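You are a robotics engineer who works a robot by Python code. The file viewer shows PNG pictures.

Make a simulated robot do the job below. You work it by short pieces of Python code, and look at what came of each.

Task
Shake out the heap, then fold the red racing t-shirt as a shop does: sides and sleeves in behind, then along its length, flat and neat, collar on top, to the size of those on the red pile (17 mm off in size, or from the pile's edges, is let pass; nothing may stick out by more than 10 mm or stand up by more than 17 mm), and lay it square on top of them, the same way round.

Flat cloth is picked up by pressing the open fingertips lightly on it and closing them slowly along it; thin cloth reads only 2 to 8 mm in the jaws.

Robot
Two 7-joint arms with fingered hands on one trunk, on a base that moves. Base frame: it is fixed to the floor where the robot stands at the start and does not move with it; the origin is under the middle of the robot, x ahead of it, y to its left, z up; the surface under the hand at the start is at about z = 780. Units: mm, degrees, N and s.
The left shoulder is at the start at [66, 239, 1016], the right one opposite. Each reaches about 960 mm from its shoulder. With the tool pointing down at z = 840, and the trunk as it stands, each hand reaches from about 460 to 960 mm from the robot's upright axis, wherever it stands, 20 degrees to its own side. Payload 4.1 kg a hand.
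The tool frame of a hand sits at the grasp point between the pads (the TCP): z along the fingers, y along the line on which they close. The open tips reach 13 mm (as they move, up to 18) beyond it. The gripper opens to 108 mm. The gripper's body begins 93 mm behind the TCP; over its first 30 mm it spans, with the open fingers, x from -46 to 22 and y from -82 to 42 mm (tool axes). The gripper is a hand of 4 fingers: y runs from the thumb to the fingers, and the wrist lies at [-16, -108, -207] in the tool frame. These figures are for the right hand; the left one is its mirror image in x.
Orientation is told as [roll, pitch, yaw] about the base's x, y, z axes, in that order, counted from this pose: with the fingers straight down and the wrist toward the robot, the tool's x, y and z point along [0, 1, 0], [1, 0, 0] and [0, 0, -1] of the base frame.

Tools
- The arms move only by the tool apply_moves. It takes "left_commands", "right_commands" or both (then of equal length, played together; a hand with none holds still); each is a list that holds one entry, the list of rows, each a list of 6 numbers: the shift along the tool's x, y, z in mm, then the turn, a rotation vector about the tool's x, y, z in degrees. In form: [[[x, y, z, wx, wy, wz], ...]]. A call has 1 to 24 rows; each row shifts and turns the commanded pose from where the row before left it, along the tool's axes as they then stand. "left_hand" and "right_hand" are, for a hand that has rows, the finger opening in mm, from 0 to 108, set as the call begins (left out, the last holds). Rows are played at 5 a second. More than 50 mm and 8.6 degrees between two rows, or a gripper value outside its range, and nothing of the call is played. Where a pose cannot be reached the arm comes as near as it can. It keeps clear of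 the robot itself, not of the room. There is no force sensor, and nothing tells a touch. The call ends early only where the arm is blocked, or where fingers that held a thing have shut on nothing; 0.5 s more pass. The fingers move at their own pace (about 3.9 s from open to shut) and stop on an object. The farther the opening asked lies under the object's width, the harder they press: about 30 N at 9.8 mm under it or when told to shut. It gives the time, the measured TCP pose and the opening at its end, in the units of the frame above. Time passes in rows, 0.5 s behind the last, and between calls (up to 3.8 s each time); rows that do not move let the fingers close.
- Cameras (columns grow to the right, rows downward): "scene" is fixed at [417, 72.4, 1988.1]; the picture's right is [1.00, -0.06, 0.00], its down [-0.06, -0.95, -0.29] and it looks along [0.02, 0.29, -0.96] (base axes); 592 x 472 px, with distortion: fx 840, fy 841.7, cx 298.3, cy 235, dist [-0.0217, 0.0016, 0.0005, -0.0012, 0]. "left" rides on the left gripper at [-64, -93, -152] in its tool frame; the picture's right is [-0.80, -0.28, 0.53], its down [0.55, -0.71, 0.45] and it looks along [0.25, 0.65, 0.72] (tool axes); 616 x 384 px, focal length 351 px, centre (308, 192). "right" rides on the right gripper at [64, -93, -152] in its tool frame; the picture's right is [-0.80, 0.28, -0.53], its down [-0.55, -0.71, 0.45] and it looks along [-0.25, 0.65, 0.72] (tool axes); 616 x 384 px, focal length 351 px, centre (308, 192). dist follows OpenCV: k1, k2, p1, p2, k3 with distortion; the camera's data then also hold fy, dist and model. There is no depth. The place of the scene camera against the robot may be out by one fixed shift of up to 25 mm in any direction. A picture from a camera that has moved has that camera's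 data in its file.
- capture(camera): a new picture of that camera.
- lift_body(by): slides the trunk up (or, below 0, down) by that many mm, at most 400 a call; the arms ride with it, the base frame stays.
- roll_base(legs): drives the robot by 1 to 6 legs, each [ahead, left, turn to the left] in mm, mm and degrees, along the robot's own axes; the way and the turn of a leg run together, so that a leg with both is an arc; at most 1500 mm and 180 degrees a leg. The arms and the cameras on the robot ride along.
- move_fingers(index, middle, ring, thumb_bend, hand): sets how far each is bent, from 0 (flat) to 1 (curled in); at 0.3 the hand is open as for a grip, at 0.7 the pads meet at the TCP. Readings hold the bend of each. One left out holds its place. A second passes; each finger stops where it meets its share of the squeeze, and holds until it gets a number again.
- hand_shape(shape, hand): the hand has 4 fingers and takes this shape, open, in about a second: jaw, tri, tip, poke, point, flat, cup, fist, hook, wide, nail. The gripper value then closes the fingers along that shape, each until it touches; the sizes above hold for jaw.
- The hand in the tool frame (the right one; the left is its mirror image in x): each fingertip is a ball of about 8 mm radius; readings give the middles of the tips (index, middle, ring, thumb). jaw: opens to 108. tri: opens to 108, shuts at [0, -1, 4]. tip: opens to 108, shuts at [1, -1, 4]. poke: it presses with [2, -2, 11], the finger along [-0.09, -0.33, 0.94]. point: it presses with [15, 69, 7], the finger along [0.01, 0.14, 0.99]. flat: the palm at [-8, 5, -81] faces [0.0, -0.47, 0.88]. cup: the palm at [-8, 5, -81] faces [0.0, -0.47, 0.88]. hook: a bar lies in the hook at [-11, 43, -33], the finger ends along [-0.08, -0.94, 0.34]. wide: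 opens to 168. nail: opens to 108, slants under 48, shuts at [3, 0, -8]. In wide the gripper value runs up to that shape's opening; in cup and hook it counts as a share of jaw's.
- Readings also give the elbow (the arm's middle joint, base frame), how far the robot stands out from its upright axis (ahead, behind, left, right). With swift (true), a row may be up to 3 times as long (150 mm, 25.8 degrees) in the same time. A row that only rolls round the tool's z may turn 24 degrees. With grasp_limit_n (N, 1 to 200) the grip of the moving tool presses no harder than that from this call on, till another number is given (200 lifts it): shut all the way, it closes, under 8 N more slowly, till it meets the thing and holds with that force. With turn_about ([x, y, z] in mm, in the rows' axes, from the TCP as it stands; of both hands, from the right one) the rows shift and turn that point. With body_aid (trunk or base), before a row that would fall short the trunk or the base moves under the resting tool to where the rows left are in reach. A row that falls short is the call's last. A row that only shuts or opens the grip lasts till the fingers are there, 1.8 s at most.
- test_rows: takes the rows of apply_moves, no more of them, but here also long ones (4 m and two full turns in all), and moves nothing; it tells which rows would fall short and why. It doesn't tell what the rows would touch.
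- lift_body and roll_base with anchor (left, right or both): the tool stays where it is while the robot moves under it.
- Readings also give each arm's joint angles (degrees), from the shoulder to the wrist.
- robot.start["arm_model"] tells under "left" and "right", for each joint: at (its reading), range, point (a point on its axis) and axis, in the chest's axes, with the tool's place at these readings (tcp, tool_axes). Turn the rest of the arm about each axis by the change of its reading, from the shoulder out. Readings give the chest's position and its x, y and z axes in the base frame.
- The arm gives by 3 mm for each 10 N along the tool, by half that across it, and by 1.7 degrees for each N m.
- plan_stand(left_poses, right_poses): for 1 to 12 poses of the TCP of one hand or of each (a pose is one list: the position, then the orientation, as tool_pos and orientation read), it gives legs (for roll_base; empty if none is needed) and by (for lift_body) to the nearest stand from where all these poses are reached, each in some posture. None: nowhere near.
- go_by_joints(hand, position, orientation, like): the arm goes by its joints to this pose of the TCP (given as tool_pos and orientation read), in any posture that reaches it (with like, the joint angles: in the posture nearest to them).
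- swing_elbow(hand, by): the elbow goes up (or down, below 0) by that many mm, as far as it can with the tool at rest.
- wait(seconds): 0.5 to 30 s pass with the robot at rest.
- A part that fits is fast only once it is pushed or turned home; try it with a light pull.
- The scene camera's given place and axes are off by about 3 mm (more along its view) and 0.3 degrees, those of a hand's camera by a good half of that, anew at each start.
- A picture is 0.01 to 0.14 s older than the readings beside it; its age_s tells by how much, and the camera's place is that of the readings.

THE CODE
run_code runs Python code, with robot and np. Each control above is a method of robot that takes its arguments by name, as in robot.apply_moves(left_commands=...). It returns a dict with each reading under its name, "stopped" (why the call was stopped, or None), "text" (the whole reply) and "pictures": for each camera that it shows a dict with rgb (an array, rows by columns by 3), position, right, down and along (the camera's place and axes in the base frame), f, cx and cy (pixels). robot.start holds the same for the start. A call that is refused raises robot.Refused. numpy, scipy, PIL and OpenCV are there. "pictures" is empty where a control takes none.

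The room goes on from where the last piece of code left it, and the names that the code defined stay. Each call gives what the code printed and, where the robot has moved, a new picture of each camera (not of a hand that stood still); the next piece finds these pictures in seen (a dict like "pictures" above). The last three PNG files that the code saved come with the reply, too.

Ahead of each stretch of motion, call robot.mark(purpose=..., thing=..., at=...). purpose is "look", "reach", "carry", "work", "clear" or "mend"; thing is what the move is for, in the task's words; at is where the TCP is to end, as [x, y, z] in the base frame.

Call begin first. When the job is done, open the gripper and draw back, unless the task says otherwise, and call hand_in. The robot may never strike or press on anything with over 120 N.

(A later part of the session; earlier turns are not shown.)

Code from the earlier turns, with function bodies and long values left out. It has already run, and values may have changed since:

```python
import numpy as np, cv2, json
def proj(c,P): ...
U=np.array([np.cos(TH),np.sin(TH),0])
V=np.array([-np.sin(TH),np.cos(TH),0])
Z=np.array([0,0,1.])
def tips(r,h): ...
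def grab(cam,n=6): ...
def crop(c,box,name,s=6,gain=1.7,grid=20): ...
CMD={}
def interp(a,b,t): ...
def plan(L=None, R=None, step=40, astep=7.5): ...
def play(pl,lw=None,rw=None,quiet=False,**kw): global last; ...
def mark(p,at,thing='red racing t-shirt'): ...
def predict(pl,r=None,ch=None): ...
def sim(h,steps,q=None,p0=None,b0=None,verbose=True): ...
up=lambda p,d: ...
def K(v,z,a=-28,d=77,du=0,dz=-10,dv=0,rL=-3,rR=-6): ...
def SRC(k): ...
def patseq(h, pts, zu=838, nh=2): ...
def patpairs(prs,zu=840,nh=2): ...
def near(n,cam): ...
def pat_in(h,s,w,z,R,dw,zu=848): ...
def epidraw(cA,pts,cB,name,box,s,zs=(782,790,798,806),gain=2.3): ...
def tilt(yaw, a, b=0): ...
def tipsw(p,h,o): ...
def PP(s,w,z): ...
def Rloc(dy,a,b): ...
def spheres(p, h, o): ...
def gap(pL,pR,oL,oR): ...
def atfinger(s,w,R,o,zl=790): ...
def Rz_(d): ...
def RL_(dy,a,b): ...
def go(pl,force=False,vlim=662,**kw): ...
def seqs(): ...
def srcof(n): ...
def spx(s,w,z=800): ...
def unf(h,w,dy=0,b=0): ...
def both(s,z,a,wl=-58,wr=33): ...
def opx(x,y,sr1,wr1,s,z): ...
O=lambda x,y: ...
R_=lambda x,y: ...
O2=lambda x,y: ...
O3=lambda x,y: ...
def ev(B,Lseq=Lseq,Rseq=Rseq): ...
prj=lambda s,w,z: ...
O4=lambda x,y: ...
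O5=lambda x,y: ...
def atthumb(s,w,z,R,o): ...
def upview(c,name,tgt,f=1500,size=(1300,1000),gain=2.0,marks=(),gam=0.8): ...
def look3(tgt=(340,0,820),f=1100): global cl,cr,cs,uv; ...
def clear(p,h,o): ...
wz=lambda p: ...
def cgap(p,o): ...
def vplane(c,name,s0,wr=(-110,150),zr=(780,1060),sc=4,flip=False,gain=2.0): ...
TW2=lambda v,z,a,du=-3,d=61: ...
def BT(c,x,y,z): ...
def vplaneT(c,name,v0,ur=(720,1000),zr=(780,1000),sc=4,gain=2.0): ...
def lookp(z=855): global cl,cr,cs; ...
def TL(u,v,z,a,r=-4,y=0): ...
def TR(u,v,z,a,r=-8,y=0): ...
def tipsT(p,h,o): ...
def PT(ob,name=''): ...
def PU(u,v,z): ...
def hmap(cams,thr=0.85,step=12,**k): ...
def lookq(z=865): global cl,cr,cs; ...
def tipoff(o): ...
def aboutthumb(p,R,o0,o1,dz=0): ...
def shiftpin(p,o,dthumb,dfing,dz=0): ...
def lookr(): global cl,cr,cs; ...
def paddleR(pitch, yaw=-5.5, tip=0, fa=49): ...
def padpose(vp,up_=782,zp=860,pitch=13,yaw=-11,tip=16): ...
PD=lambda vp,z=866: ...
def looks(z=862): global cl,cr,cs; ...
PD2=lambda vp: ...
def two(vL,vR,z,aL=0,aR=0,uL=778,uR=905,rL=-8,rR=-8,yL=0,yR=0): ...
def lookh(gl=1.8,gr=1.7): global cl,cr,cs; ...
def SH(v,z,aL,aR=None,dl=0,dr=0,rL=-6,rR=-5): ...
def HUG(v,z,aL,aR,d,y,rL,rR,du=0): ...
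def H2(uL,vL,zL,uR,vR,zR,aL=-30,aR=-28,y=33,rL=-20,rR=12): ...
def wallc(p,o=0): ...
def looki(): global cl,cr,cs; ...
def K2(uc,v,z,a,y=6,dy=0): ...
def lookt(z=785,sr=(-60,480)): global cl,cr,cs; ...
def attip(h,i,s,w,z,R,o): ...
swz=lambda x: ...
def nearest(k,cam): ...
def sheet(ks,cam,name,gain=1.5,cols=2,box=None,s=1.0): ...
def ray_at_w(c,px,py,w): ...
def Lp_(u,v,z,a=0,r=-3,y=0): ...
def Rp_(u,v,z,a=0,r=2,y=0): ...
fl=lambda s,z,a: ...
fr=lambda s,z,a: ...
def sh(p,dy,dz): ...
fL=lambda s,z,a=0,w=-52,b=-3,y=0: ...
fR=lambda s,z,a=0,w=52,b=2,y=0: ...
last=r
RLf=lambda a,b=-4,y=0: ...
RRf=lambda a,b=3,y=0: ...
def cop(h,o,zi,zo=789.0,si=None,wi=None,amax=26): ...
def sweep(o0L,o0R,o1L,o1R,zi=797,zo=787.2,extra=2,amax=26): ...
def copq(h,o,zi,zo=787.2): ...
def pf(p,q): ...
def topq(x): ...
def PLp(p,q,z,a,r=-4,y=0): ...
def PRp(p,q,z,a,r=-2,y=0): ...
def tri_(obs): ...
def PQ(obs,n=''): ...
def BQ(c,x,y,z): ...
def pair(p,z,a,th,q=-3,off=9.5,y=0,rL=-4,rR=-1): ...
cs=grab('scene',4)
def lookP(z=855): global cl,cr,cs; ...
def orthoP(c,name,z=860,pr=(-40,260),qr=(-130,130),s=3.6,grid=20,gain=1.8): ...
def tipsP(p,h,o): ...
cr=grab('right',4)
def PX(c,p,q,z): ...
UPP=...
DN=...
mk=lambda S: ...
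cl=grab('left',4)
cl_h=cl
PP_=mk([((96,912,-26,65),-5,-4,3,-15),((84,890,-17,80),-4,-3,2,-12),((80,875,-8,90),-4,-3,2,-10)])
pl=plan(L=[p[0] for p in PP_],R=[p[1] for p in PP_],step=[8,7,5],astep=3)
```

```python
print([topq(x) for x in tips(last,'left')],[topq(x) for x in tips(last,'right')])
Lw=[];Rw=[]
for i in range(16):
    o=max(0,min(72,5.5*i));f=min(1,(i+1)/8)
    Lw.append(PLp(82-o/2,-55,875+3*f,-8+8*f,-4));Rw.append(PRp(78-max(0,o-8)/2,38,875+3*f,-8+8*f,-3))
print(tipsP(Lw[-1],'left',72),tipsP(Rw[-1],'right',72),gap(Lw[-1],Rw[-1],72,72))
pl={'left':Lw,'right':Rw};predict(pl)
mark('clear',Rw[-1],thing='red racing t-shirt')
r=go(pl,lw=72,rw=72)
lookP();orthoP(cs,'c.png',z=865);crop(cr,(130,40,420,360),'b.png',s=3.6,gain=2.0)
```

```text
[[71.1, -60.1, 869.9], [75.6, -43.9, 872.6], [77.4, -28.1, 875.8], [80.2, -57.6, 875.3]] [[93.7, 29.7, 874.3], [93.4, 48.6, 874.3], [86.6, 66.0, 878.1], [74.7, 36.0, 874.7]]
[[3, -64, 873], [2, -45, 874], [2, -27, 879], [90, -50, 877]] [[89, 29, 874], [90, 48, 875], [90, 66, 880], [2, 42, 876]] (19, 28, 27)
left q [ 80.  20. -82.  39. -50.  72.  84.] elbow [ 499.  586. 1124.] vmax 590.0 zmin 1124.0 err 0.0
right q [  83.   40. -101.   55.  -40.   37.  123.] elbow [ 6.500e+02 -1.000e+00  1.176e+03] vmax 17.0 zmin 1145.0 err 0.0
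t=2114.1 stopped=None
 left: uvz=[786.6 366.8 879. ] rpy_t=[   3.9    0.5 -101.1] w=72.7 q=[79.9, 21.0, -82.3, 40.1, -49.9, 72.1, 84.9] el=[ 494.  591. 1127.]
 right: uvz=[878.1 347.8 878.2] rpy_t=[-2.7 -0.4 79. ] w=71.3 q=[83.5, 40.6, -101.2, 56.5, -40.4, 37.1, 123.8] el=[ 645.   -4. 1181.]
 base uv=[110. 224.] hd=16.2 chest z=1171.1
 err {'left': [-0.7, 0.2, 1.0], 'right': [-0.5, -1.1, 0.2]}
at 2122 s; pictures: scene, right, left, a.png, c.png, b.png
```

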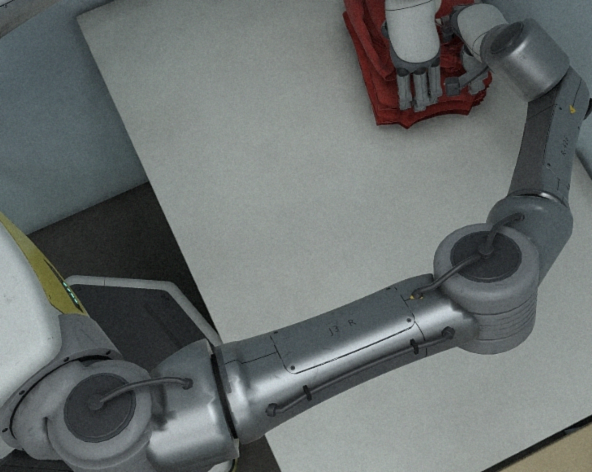

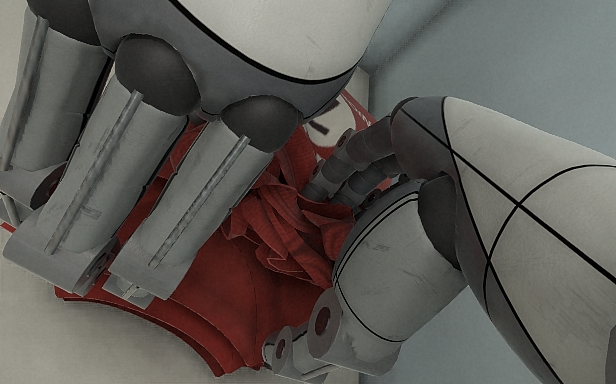

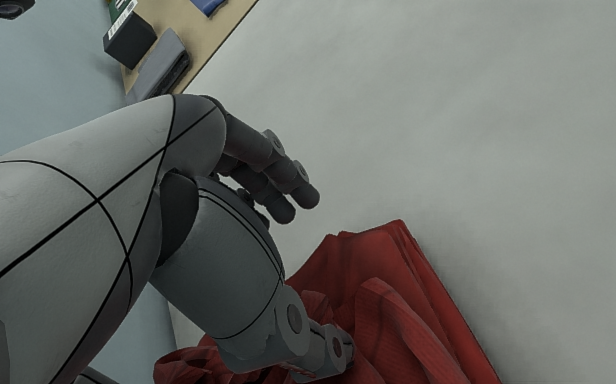

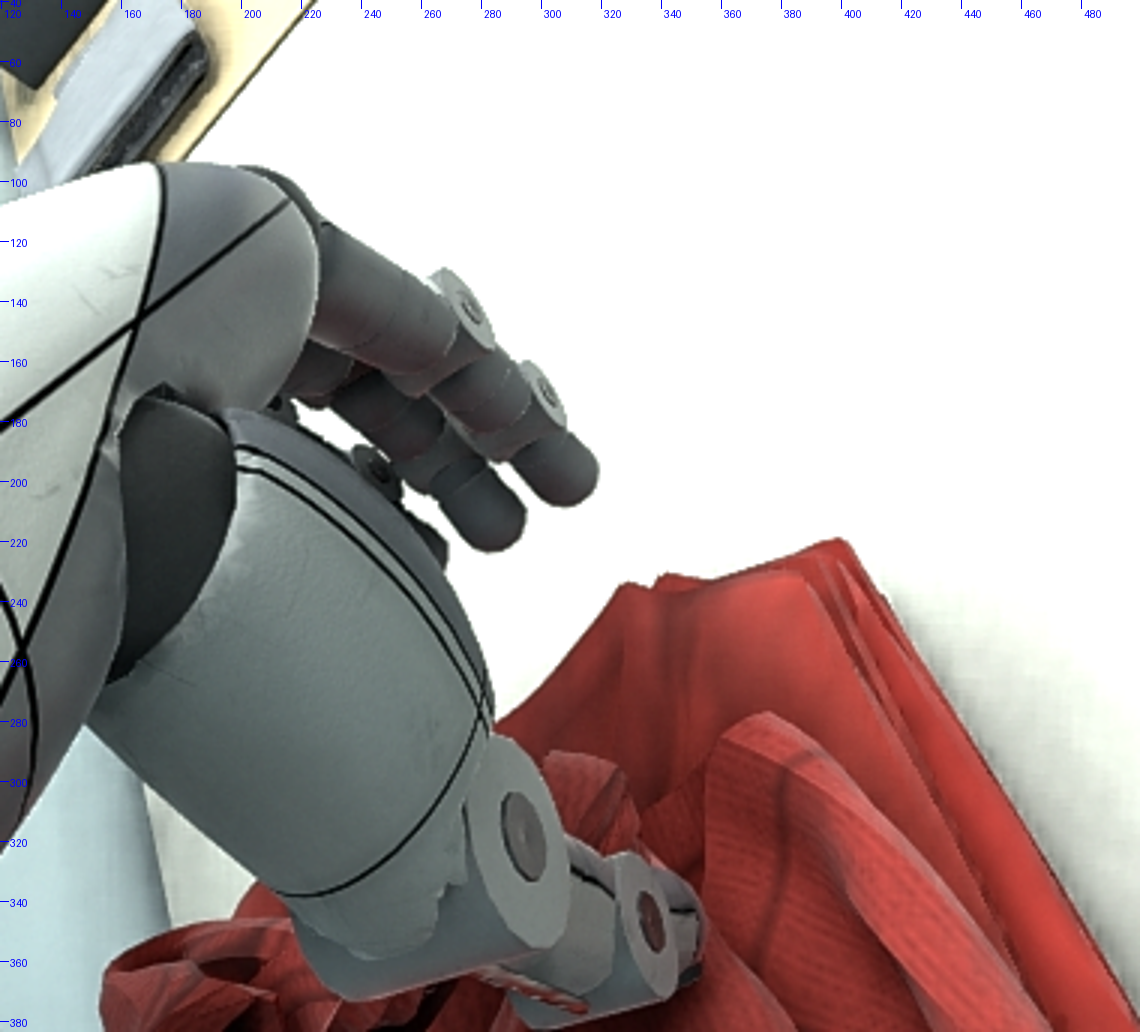

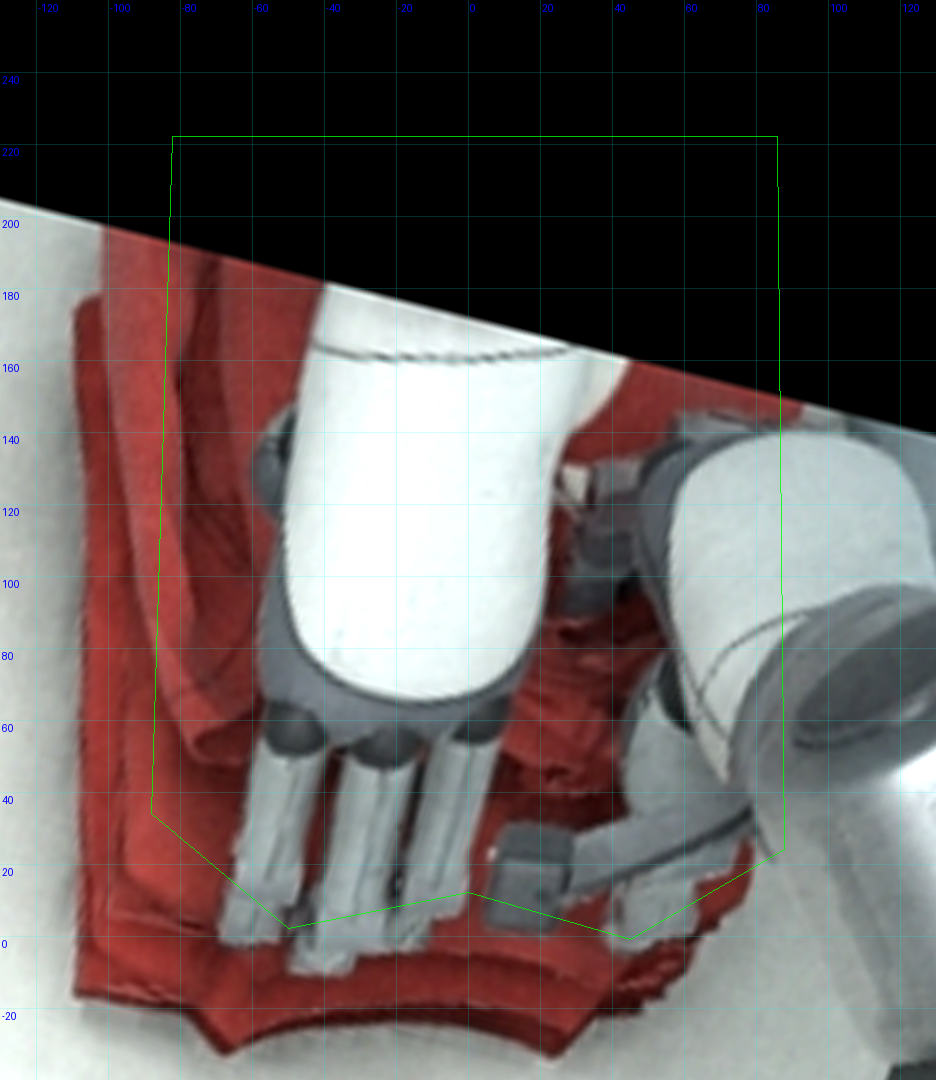

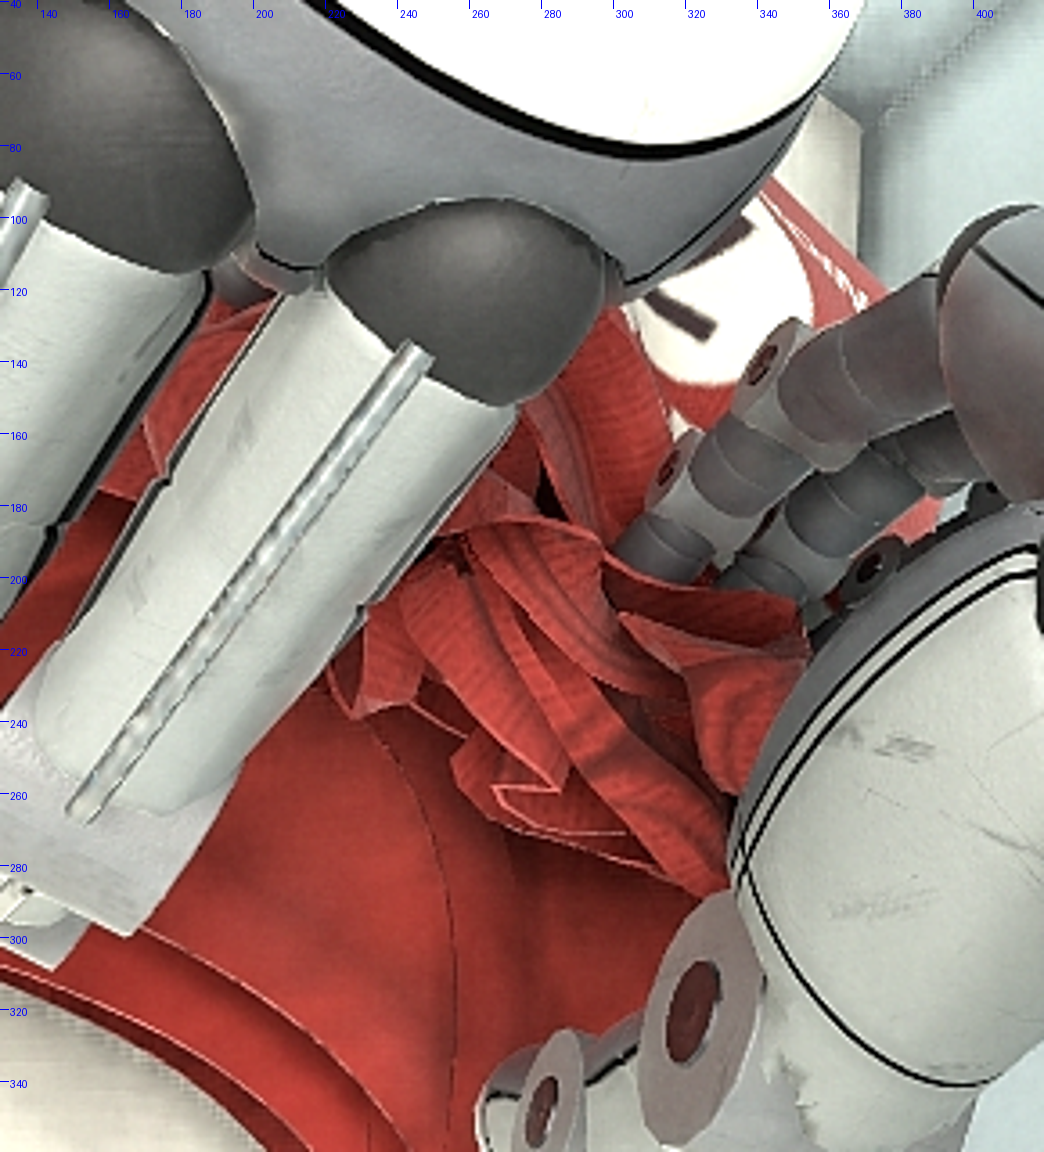

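```python
Lw=[PLp(48,-56,900,0,-4),PLp(60,-70,935,-4,-6),PLp(150,-150,975,-28,-10)]
Rw=[PRp(48,38,900,0,-3),PRp(40,42,935,0,-3),PRp(-30,70,965,6,-3)]
pl=plan(L=Lw,R=Rw,step=[8,12,20],astep=4);predict(pl);print(min(gap(a,b,72,72)[0] for a,b in zip(pl['left'],pl['right'])))
mark('look',Rw[-1],thing='red racing t-shirt')
r=go(pl)
cl=grab('left',4);cr=grab('right',4);cs=grab('scene',6)
orthoP(cl,'a.png',z=865);orthoP(cr,'b.png',z=865);orthoP(cs,'c.png',z=865);
```

```text
left q [ 95.  42. -92.  74. -68.  72. 108.] elbow [ 452.  681. 1261.] vmax 681.0 zmin 1128.0 err 0.0
right q [  92.   49. -104.   59.  -42.   48.  125.] elbow [ 641.  -44. 1244.] vmax -1.0 zmin 1181.0 err 0.0
20
Traceback (most recent call last):
  File "code745", line 5, in <module>
    r=go(pl)
  File "code428", line 11, in go
    if vm>max(vlim,v0+1): raise RuntimeError(f'elbow would reach v={vm:.0f}')
                          ^^^^^^^^^^^^^^^^^^^^^^^^^^^^^^^^^^^^^^^^^^^^^^^^^^^
RuntimeError: elbow would reach v=681
at 2124 s; pictures: scene
```

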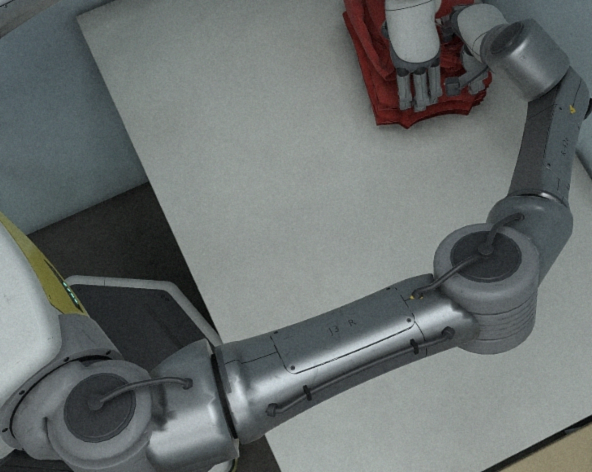

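```python
def campx(p,h,pts):
    sx=1 if h=='right' else -1
    o=p[0]+p[1]@np.array([64*sx,-93,-152.]);rt=p[1]@np.array([-.80,.28*sx,-.53*sx]);dn=p[1]@np.array([-.55*sx,-.71,.45]);al=p[1]@np.array([-.25*sx,.65,.72])
    out=[]
    for pp,q,z in pts:
        u,v=pf(pp,q);d=u*U+v*V+z*Z-o;out.append((round(308+351*(d@rt)/(d@al)),round(192+351*(d@dn)/(d@al))))
    return out
CP=[(230,-90,860),(230,95,860),(10,-50,855),(10,50,855),(130,95,860)]
for P_ in [(150,-150,975,-40,-2,0),(170,-140,985,-45,0,0),(140,-170,980,-45,0,0),(120,-170,990,-40,0,-20),(120,-170,990,-35,0,20),(100,-170,1000,-30,4,25),(160,-130,1000,-42,0,15)]:
    p=PLp(*P_);q_,res=sim('left',[(Lw[0],None),(Lw[1],None),(p,None)],verbose=False);print(P_,[(round(float(e_),1),round(float(v)),round(float(m))) for e_,v,m in res][-1],campx(p,'left',CP))
```

```text
(150, -150, 975, -40, -2, 0) (0.0, 626, 33) [(323, 342), (160, 431), (162, 154), (83, 210), (108, 340)]
(170, -140, 985, -45, 0, 0) (0.0, 617, 28) [(310, 305), (148, 397), (145, 120), (60, 179), (90, 311)]
(140, -170, 980, -45, 0, 0) (0.0, 623, 31) [(299, 351), (137, 441), (134, 167), (50, 223), (80, 355)]
(120, -170, 990, -40, 0, -20) (0.0, 611, 19) [(338, 415), (178, 599), (130, 266), (44, 351), (94, 502)]
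(120, -170, 990, -35, 0, 20) (0.0, 657, 37) [(313, 353), (167, 367), (223, 143), (150, 170), (144, 282)]
(100, -170, 1000, -30, 4, 25) (0.0, 658, 32) [(307, 379), (159, 374), (244, 161), (170, 178), (149, 286)]
(160, -130, 1000, -42, 0, 15) (0.0, 629, 37) [(335, 289), (181, 330), (218, 87), (138, 127), (146, 247)]
at 2124 s; pictures: none, as the robot has not moved
```

```python
Lw=[PLp(48,-56,900,-2,-4),PLp(60,-68,935,-14,-3),PLp(150,-150,985,-44,0)]
Rw=[PRp(48,38,900,0,-3),PRp(40,42,935,0,-3),PRp(-35,75,965,6,-6)]
pl=plan(L=Lw,R=Rw,step=[8,12,20],astep=4);predict(pl);print(min(gap(a,b,72,72)[0] for a,b in zip(pl['left'],pl['right'])))
r=go(pl)
cl=grab('left',4);cr=grab('right',4);cs=grab('scene',6)
orthoP(cl,'a.png',z=865);orthoP(cr,'b.png',z=865);orthoP(cs,'c.png',z=865);
```

```text
left q [ 101.   31. -100.   62.  -68.   85.  112.] elbow [ 488.  608. 1277.] vmax 608.0 zmin 1130.0 err 0.0
right q [  92.   51. -104.   61.  -44.   45.  125.] elbow [ 639.  -53. 1248.] vmax -1.0 zmin 1181.0 err 0.0
19
t=2132.5 stopped=None
 left: uvz=[713.  487.1 985.4] rpy_t=[ -10.3   43.  -105.1] w=72.7 q=[101.2, 31.1, -99.8, 62.8, -68.6, 85.3, 112.3] el=[ 482.  611. 1280.]
 right: uvz=[898.7 260.9 965.6] rpy_t=[-6.8  4.8 78.5] w=70.9 q=[92.0, 51.5, -104.2, 62.3, -44.3, 44.5, 126.0] el=[ 633.  -56. 1253.]
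 base uv=[110. 224.] hd=16.2 chest z=1171.1
 err {'left': [-0.9, 0.2, 0.4], 'right': [-0.8, -1.5, 0.6]}
at 2132 s; pictures: scene, right, left, a.png, b.png, c.png
```

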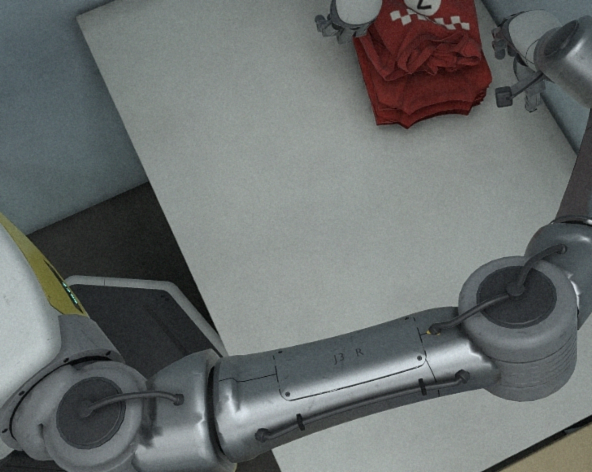

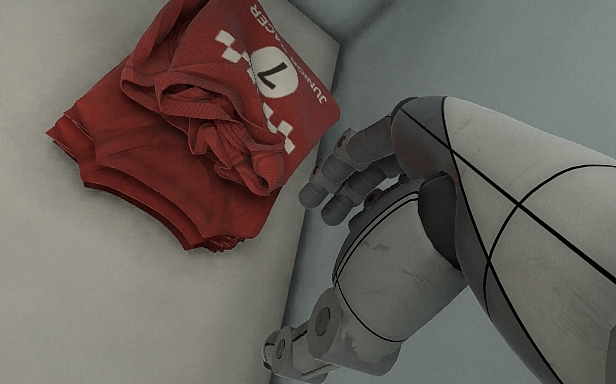

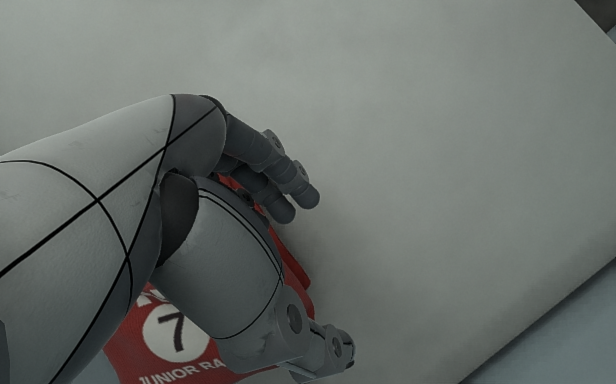

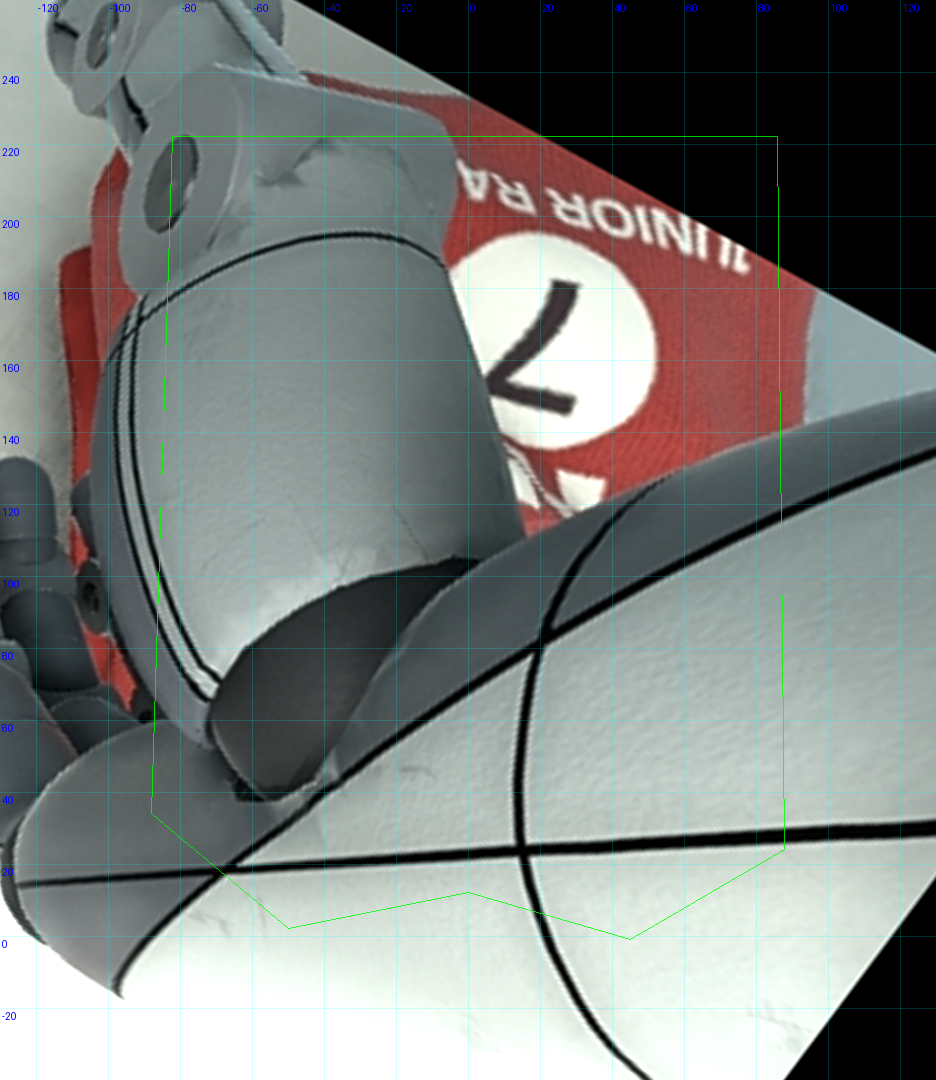

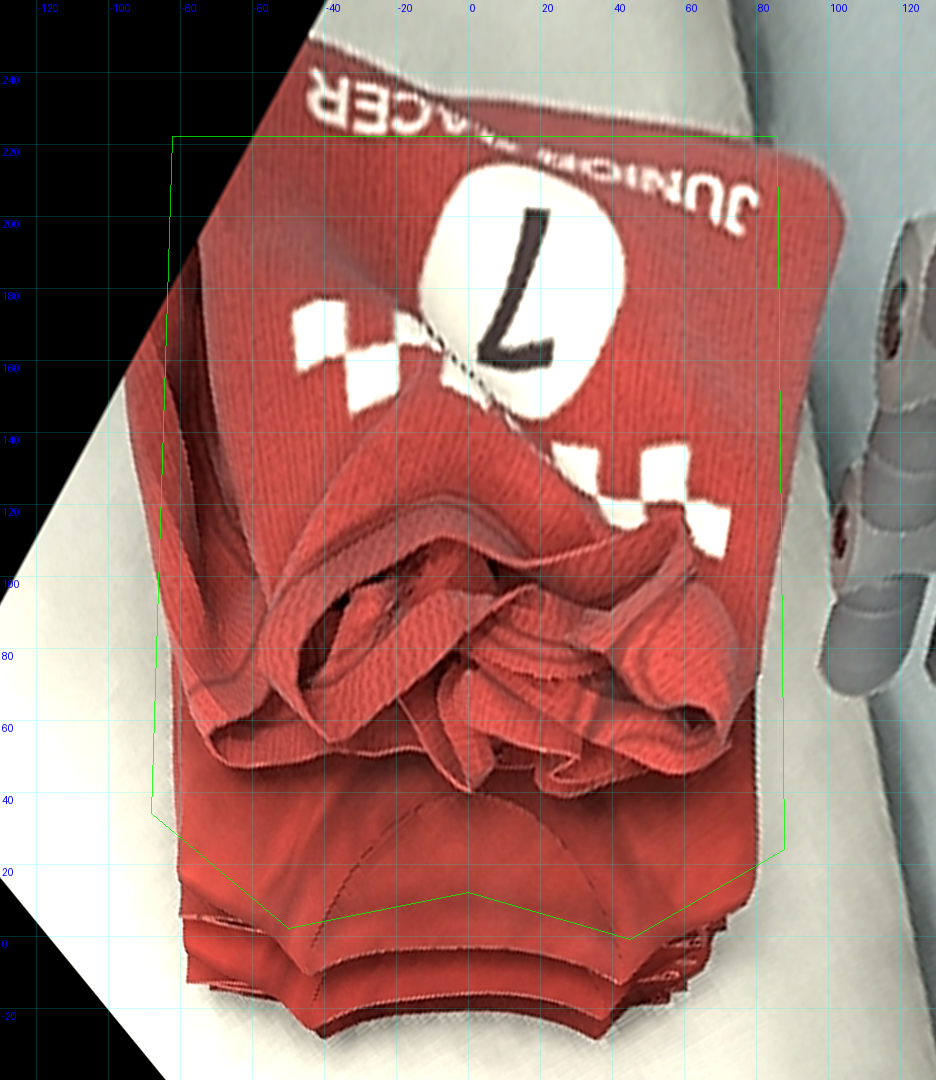

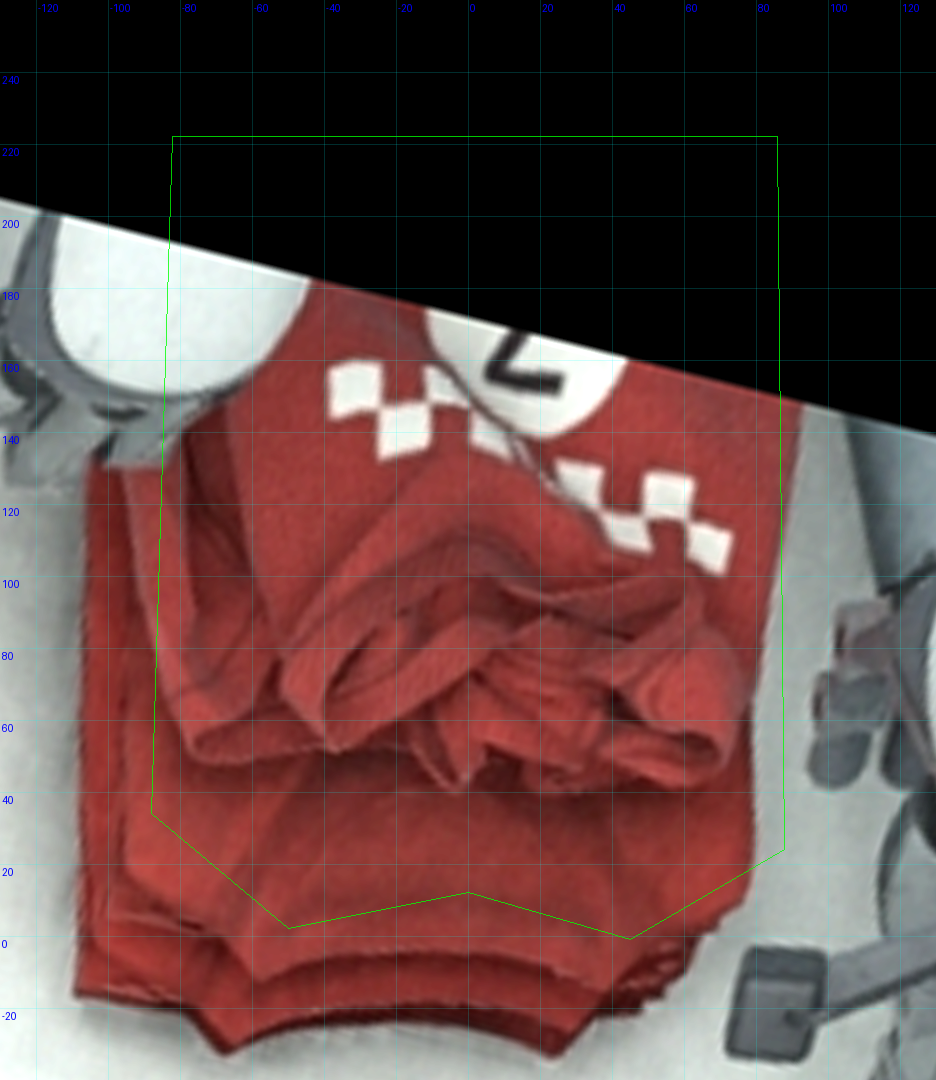

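```python
crop(cr,(100,0,360,220),'a.png',s=5,gain=2.2,grid=10);crop(cs,(350,0,500,100),'b.png',s=8.5,gain=2.1,grid=10)
def OQ(n,a,b):  # ortho coords (p,q) at z=865 in right cam and scene
    return PQ([(cr,*PX(cr,*a,865)),(cs,*PX(cs,*b,865))],n)
OQ('near tip',(54,-38),(54,-39));OQ('near collar side',(75,-57),(69,-52));OQ('far tip',(119,58),(103,62));OQ('far tip fold',(101,62),(92,64))
OQ('back collar peak',(97,18),(89,24));OQ('front collar mid',(111,-6),(100,0));OQ('far loop',(46,60),(42,60));OQ('hem V',(40,1),(41,-2));OQ('hem near',(48,-68),(49,-74))
OQ('band near',(176,-48),(159,-38));OQ('band far',(106,70),(101,70));OQ('7 bar',(162,23),(153,26));OQ('far bulge',(85,72),(78,74));OQ('ridge',(160,-3),(141,4));
```

```text
near tip [54.9, -38.1, 863.8] [[0.1, -0.0], [0.3, -0.3]]
near collar side [63.2, -54.5, 879.4] [[-0.9, 0.4], [0.6, -0.9]]
far tip [83.7, 48.5, 903.1] [[0.8, 0.2], [0.1, -0.3]]
far tip fold [79.9, 55.5, 889.6] [[0.5, 0.1], [0.2, -0.3]]
back collar peak [76.4, 15.9, 890.0] [[1.0, 0.0], [0.1, -0.1]]
front collar mid [87.9, -6.6, 890.1] [[-0.4, 0.0], [0.6, -0.7]]
far loop [35.0, 55.1, 881.7] [[-0.4, -0.0], [0.6, -0.6]]
hem V [45.6, 1.4, 855.9] [[-0.0, 0.0], [0.3, -0.3]]
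hem near [54.9, -70.6, 854.0] [[-0.4, 0.2], [0.3, -0.5]]
band near [144.7, -44.1, 891.5] [[-0.4, 0.0], [0.6, -0.7]]
band far [95.2, 66.2, 877.2] [[0.0, 0.0], [0.4, -0.4]]
7 bar [144.3, 21.2, 881.2] [[0.3, 0.1], [0.3, -0.3]]
far bulge [66.9, 65.4, 887.9] [[0.9, 0.3], [-0.1, -0.2]]
ridge [124.6, -4.3, 896.6] [[-0.8, -0.0], [0.8, -0.8]]
at 2132 s; pictures: a.png, b.png
```

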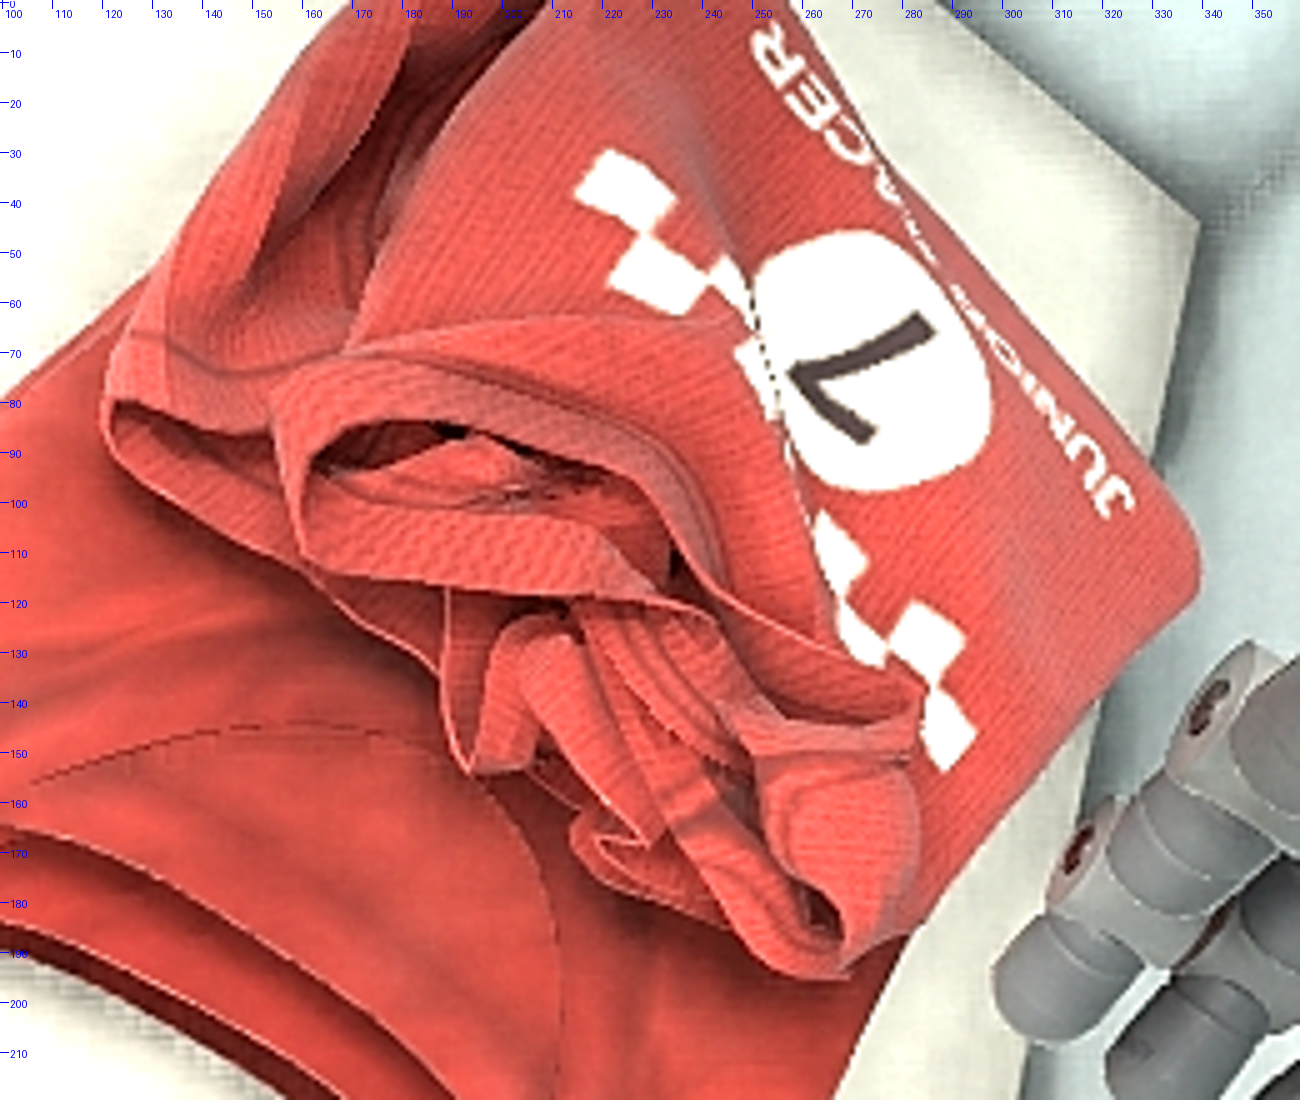

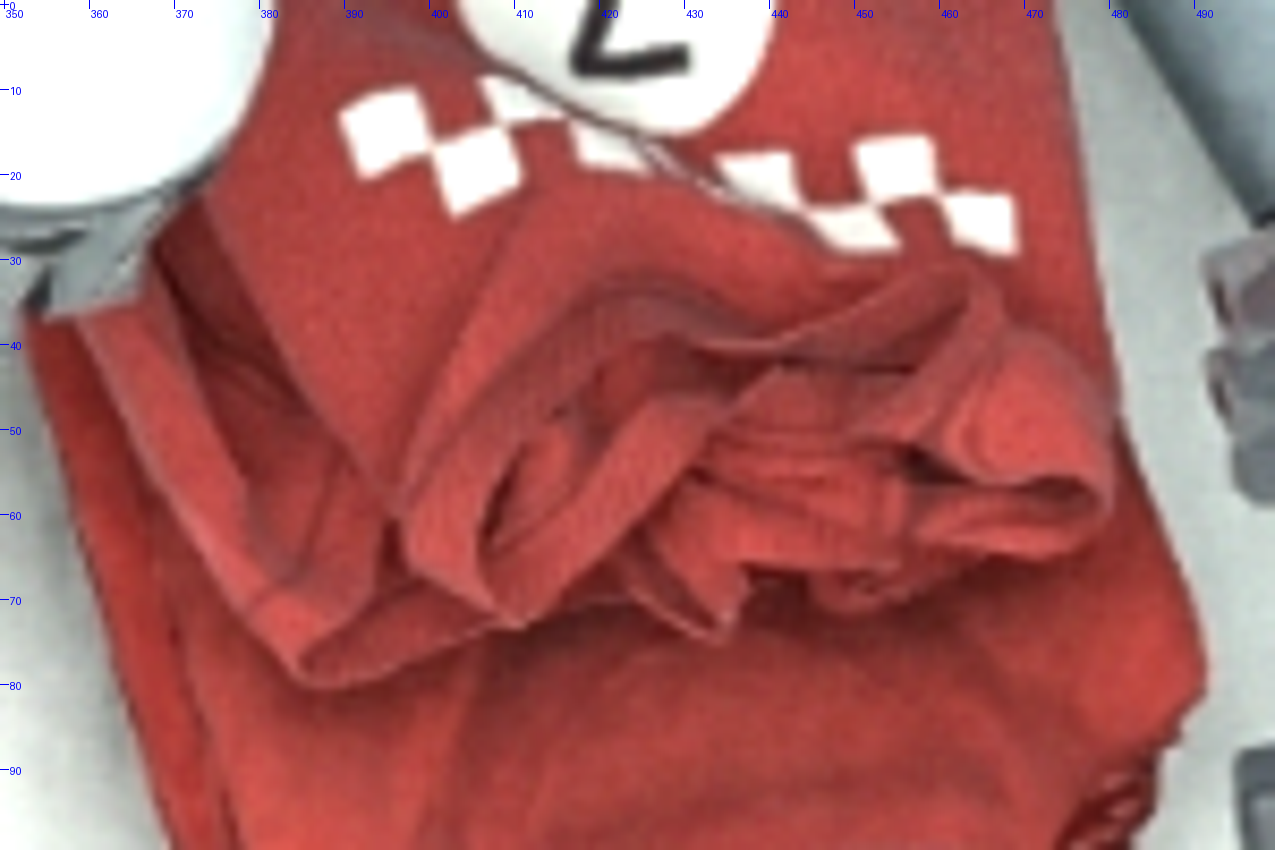

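```python
GL=PLp(58,-49,875,-8,-4);GR=PRp(83,49,897,0,-3)
print(tipsP(GL,'left',30),tipsP(GR,'right',30),gap(GL,GR,30,30))
Lw=[PLp(90,-85,945,-22,-3),up(GL,35),up(GL,20)];Rw=[PRp(40,58,955,3,-4),up(GR,30),up(GR,18)]
pl=plan(L=Lw,R=Rw,step=[18,13,7],astep=4);predict(pl);print(min(gap(a,b,50,50)[0] for a,b in zip(pl['left'],pl['right'])))
mark('reach',GR,thing='red racing t-shirt')
r=go(pl,lw=30,rw=30)
cl=grab('left',4);cr=grab('right',4);cs=grab('scene',4)
crop(cl,(150,160,460,384),'a.png',s=4,gain=2.2);crop(cr,(130,120,420,360),'b.png',s=4,gain=2.0)
```

```text
[[36, -58, 867], [36, -39, 868], [35, -21, 873], [82, -48, 876]] [[106, 40, 893], [106, 59, 894], [106, 77, 899], [60, 50, 894]] (21, 30, 29)
left q [ 84.  19. -86.  36. -53.  75.  88.] elbow [ 507.  569. 1149.] vmax 607.0 zmin 1149.0 err 0.0
right q [  86.   34. -101.   46.  -38.   43.  123.] elbow [ 651.   40. 1185.] vmax 40.0 zmin 1185.0 err 0.0
19
t=2135.9 stopped=None
 left: uvz=[795.3 377.5 895.5] rpy_t=[   2.3    8.6 -101.1] w=29.5 q=[84.5, 19.2, -85.4, 37.1, -53.6, 74.9, 88.4] el=[ 503.  572. 1152.]
 right: uvz=[896.1 383.  915.4] rpy_t=[-2.7 -0.5 79.1] w=29.2 q=[86.5, 35.3, -100.4, 47.5, -38.6, 42.8, 123.9] el=[ 647.   37. 1190.]
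 base uv=[110. 224.] hd=16.2 chest z=1171.2
 err {'left': [-0.2, 0.2, 0.5], 'right': [-0.3, -0.1, 0.4]}
at 2136 s; pictures: scene, right, left, a.png, b.png
```

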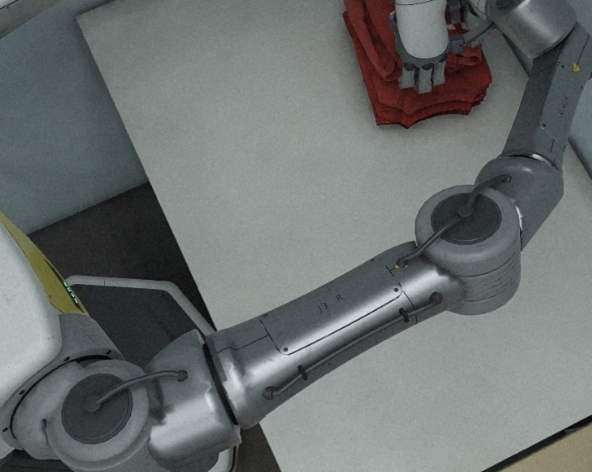

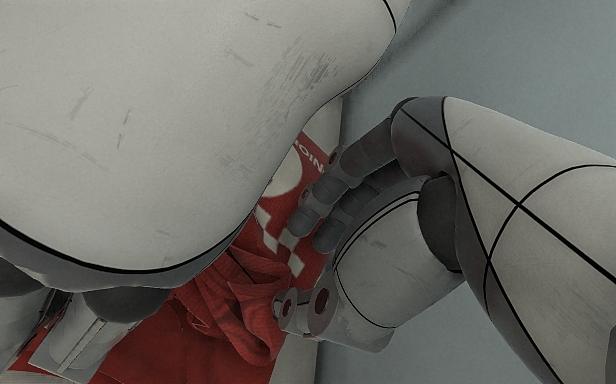

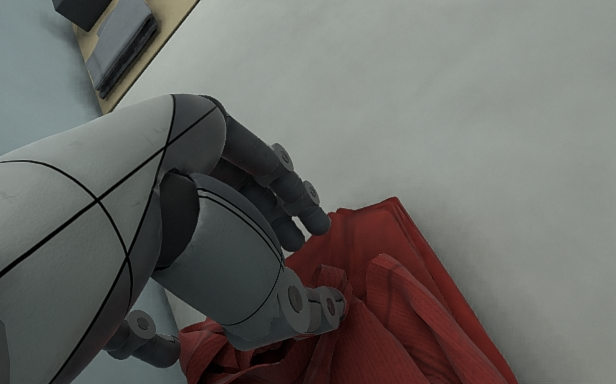

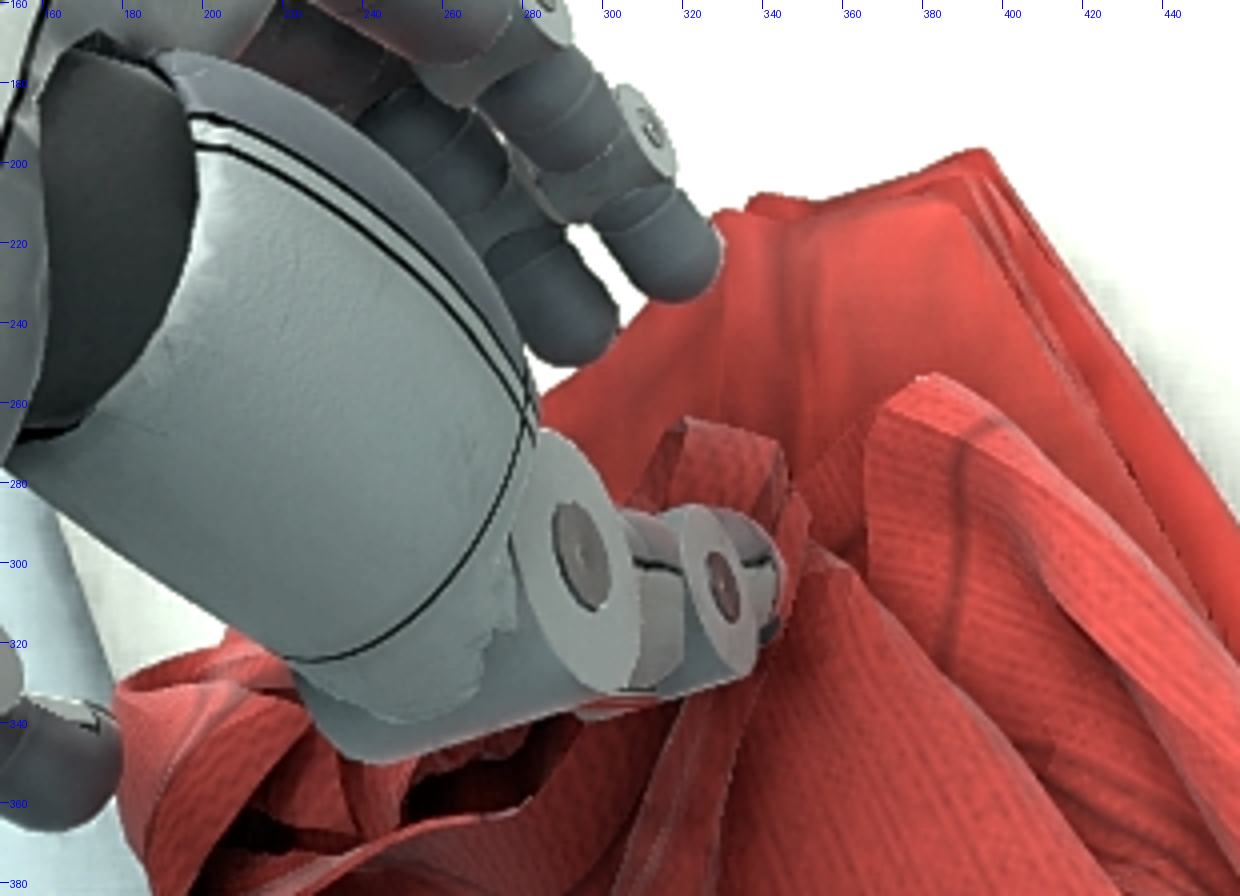

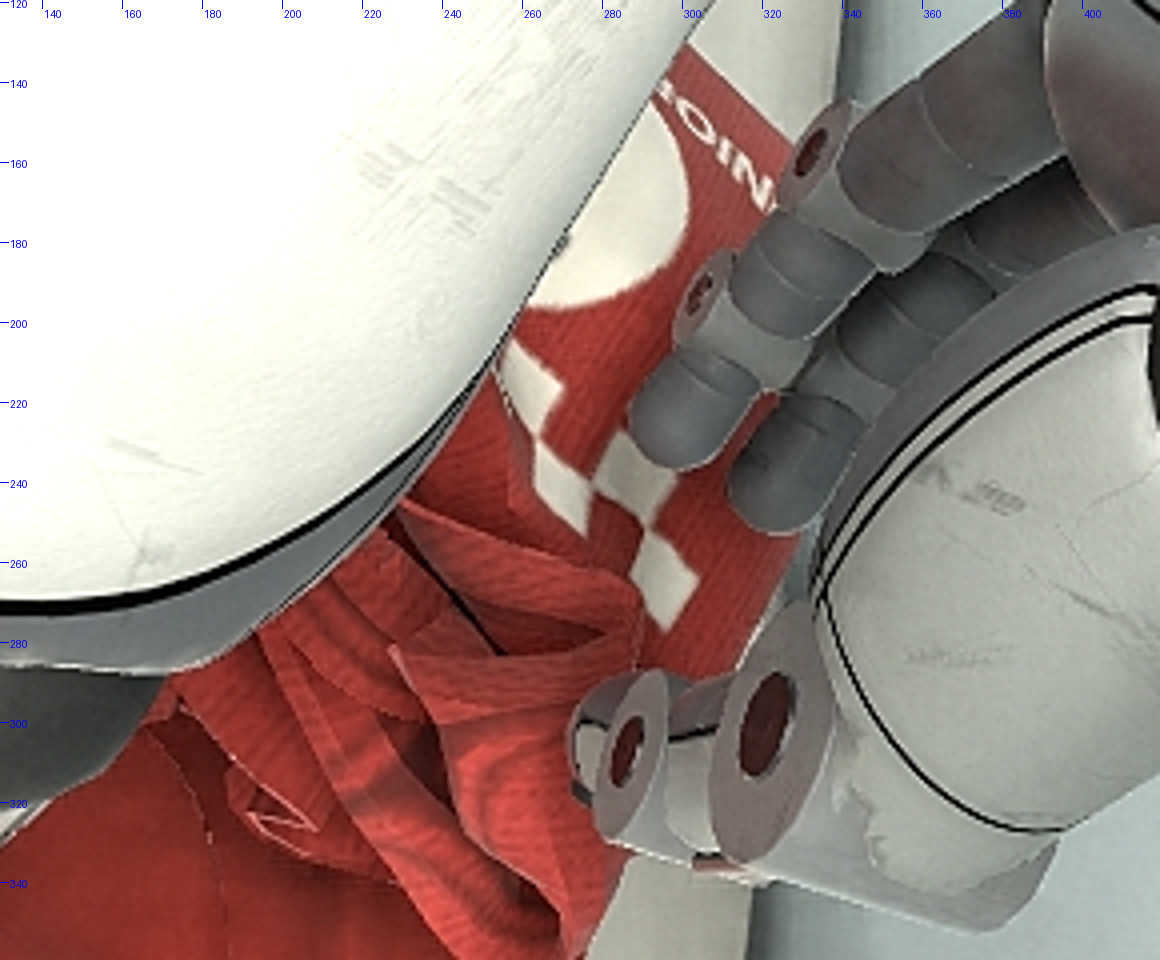

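```python
print([BQ(cr,289,270,z) for z in (895,903)],[BQ(cr,250,283,z) for z in (890,900)],[BQ(cr,228,282,z) for z in (885,895)],'near',[BQ(cl,321,264,z) for z in (864,872)],[BQ(cl,344,270,z) for z in (864,872)],BQ(cl,350,288,875))
GL=PLp(58,-49,874,-8,-4);GR=PRp(82,46,896,0,-3)
r=go(plan(L=[GL],R=[GR],step=5),quiet=True)
GL2=PLp(64,-49,874,-10,-4);GR2=PRp(80,46,896,0,-3)
pl={h:[interp(CMD[h],g,min(1,(j+1)/5)) for j in range(9)] for h,g in (('left',GL2),('right',GR2))}
r=play(pl,lw=0,rw=0,quiet=True)
mark('work',PRp(12,45,866,-30,-3),thing='red racing t-shirt')
r=go(plan(L=[PLp(58,-49,882,-14,-4),PLp(50,-49,886,-17,-4)],R=[PRp(70,46,902,-7,-3),PRp(55,46,903,-14,-3)],step=6))
cl=grab('left',4);cr=grab('right',4);cs=grab('scene',4)
crop(cl,(130,160,460,384),'a.png',s=3.8,gain=2.2);crop(cr,(100,100,420,360),'b.png',s=3.8,gain=2.0)
```

```text
[[87.1, 51.4], [82.4, 47.9]] [[70.2, 34.5], [65.5, 31.2]] [[66.5, 24.5], [62.1, 21.8]] near [[46.9, -39.7], [50.3, -43.0]] [[58.1, -51.7], [61.0, -54.5]] [72.5, -54.2]
t=2142.2 stopped=None
 left: uvz=[793.1 369.4 887.3] rpy_t=[   1.    17.2 -101. ] w=0.0 q=[87.4, 16.5, -89.7, 37.3, -58.0, 74.2, 93.8] el=[ 509.  550. 1164.]
 right: uvz=[888.1 354.9 902.5] rpy_t=[ -0.3 -14.2  78.8] w=0.0 q=[75.1, 43.7, -88.0, 58.3, -34.0, 34.9, 112.5] el=[ 639.  -38. 1142.]
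 base uv=[110. 224.] hd=16.2 chest z=1171.2
 err {'left': [-0.8, -0.0, 1.3], 'right': [-0.0, -1.3, -0.5]}
at 2144 s; pictures: scene, right, left, a.png, b.png
```

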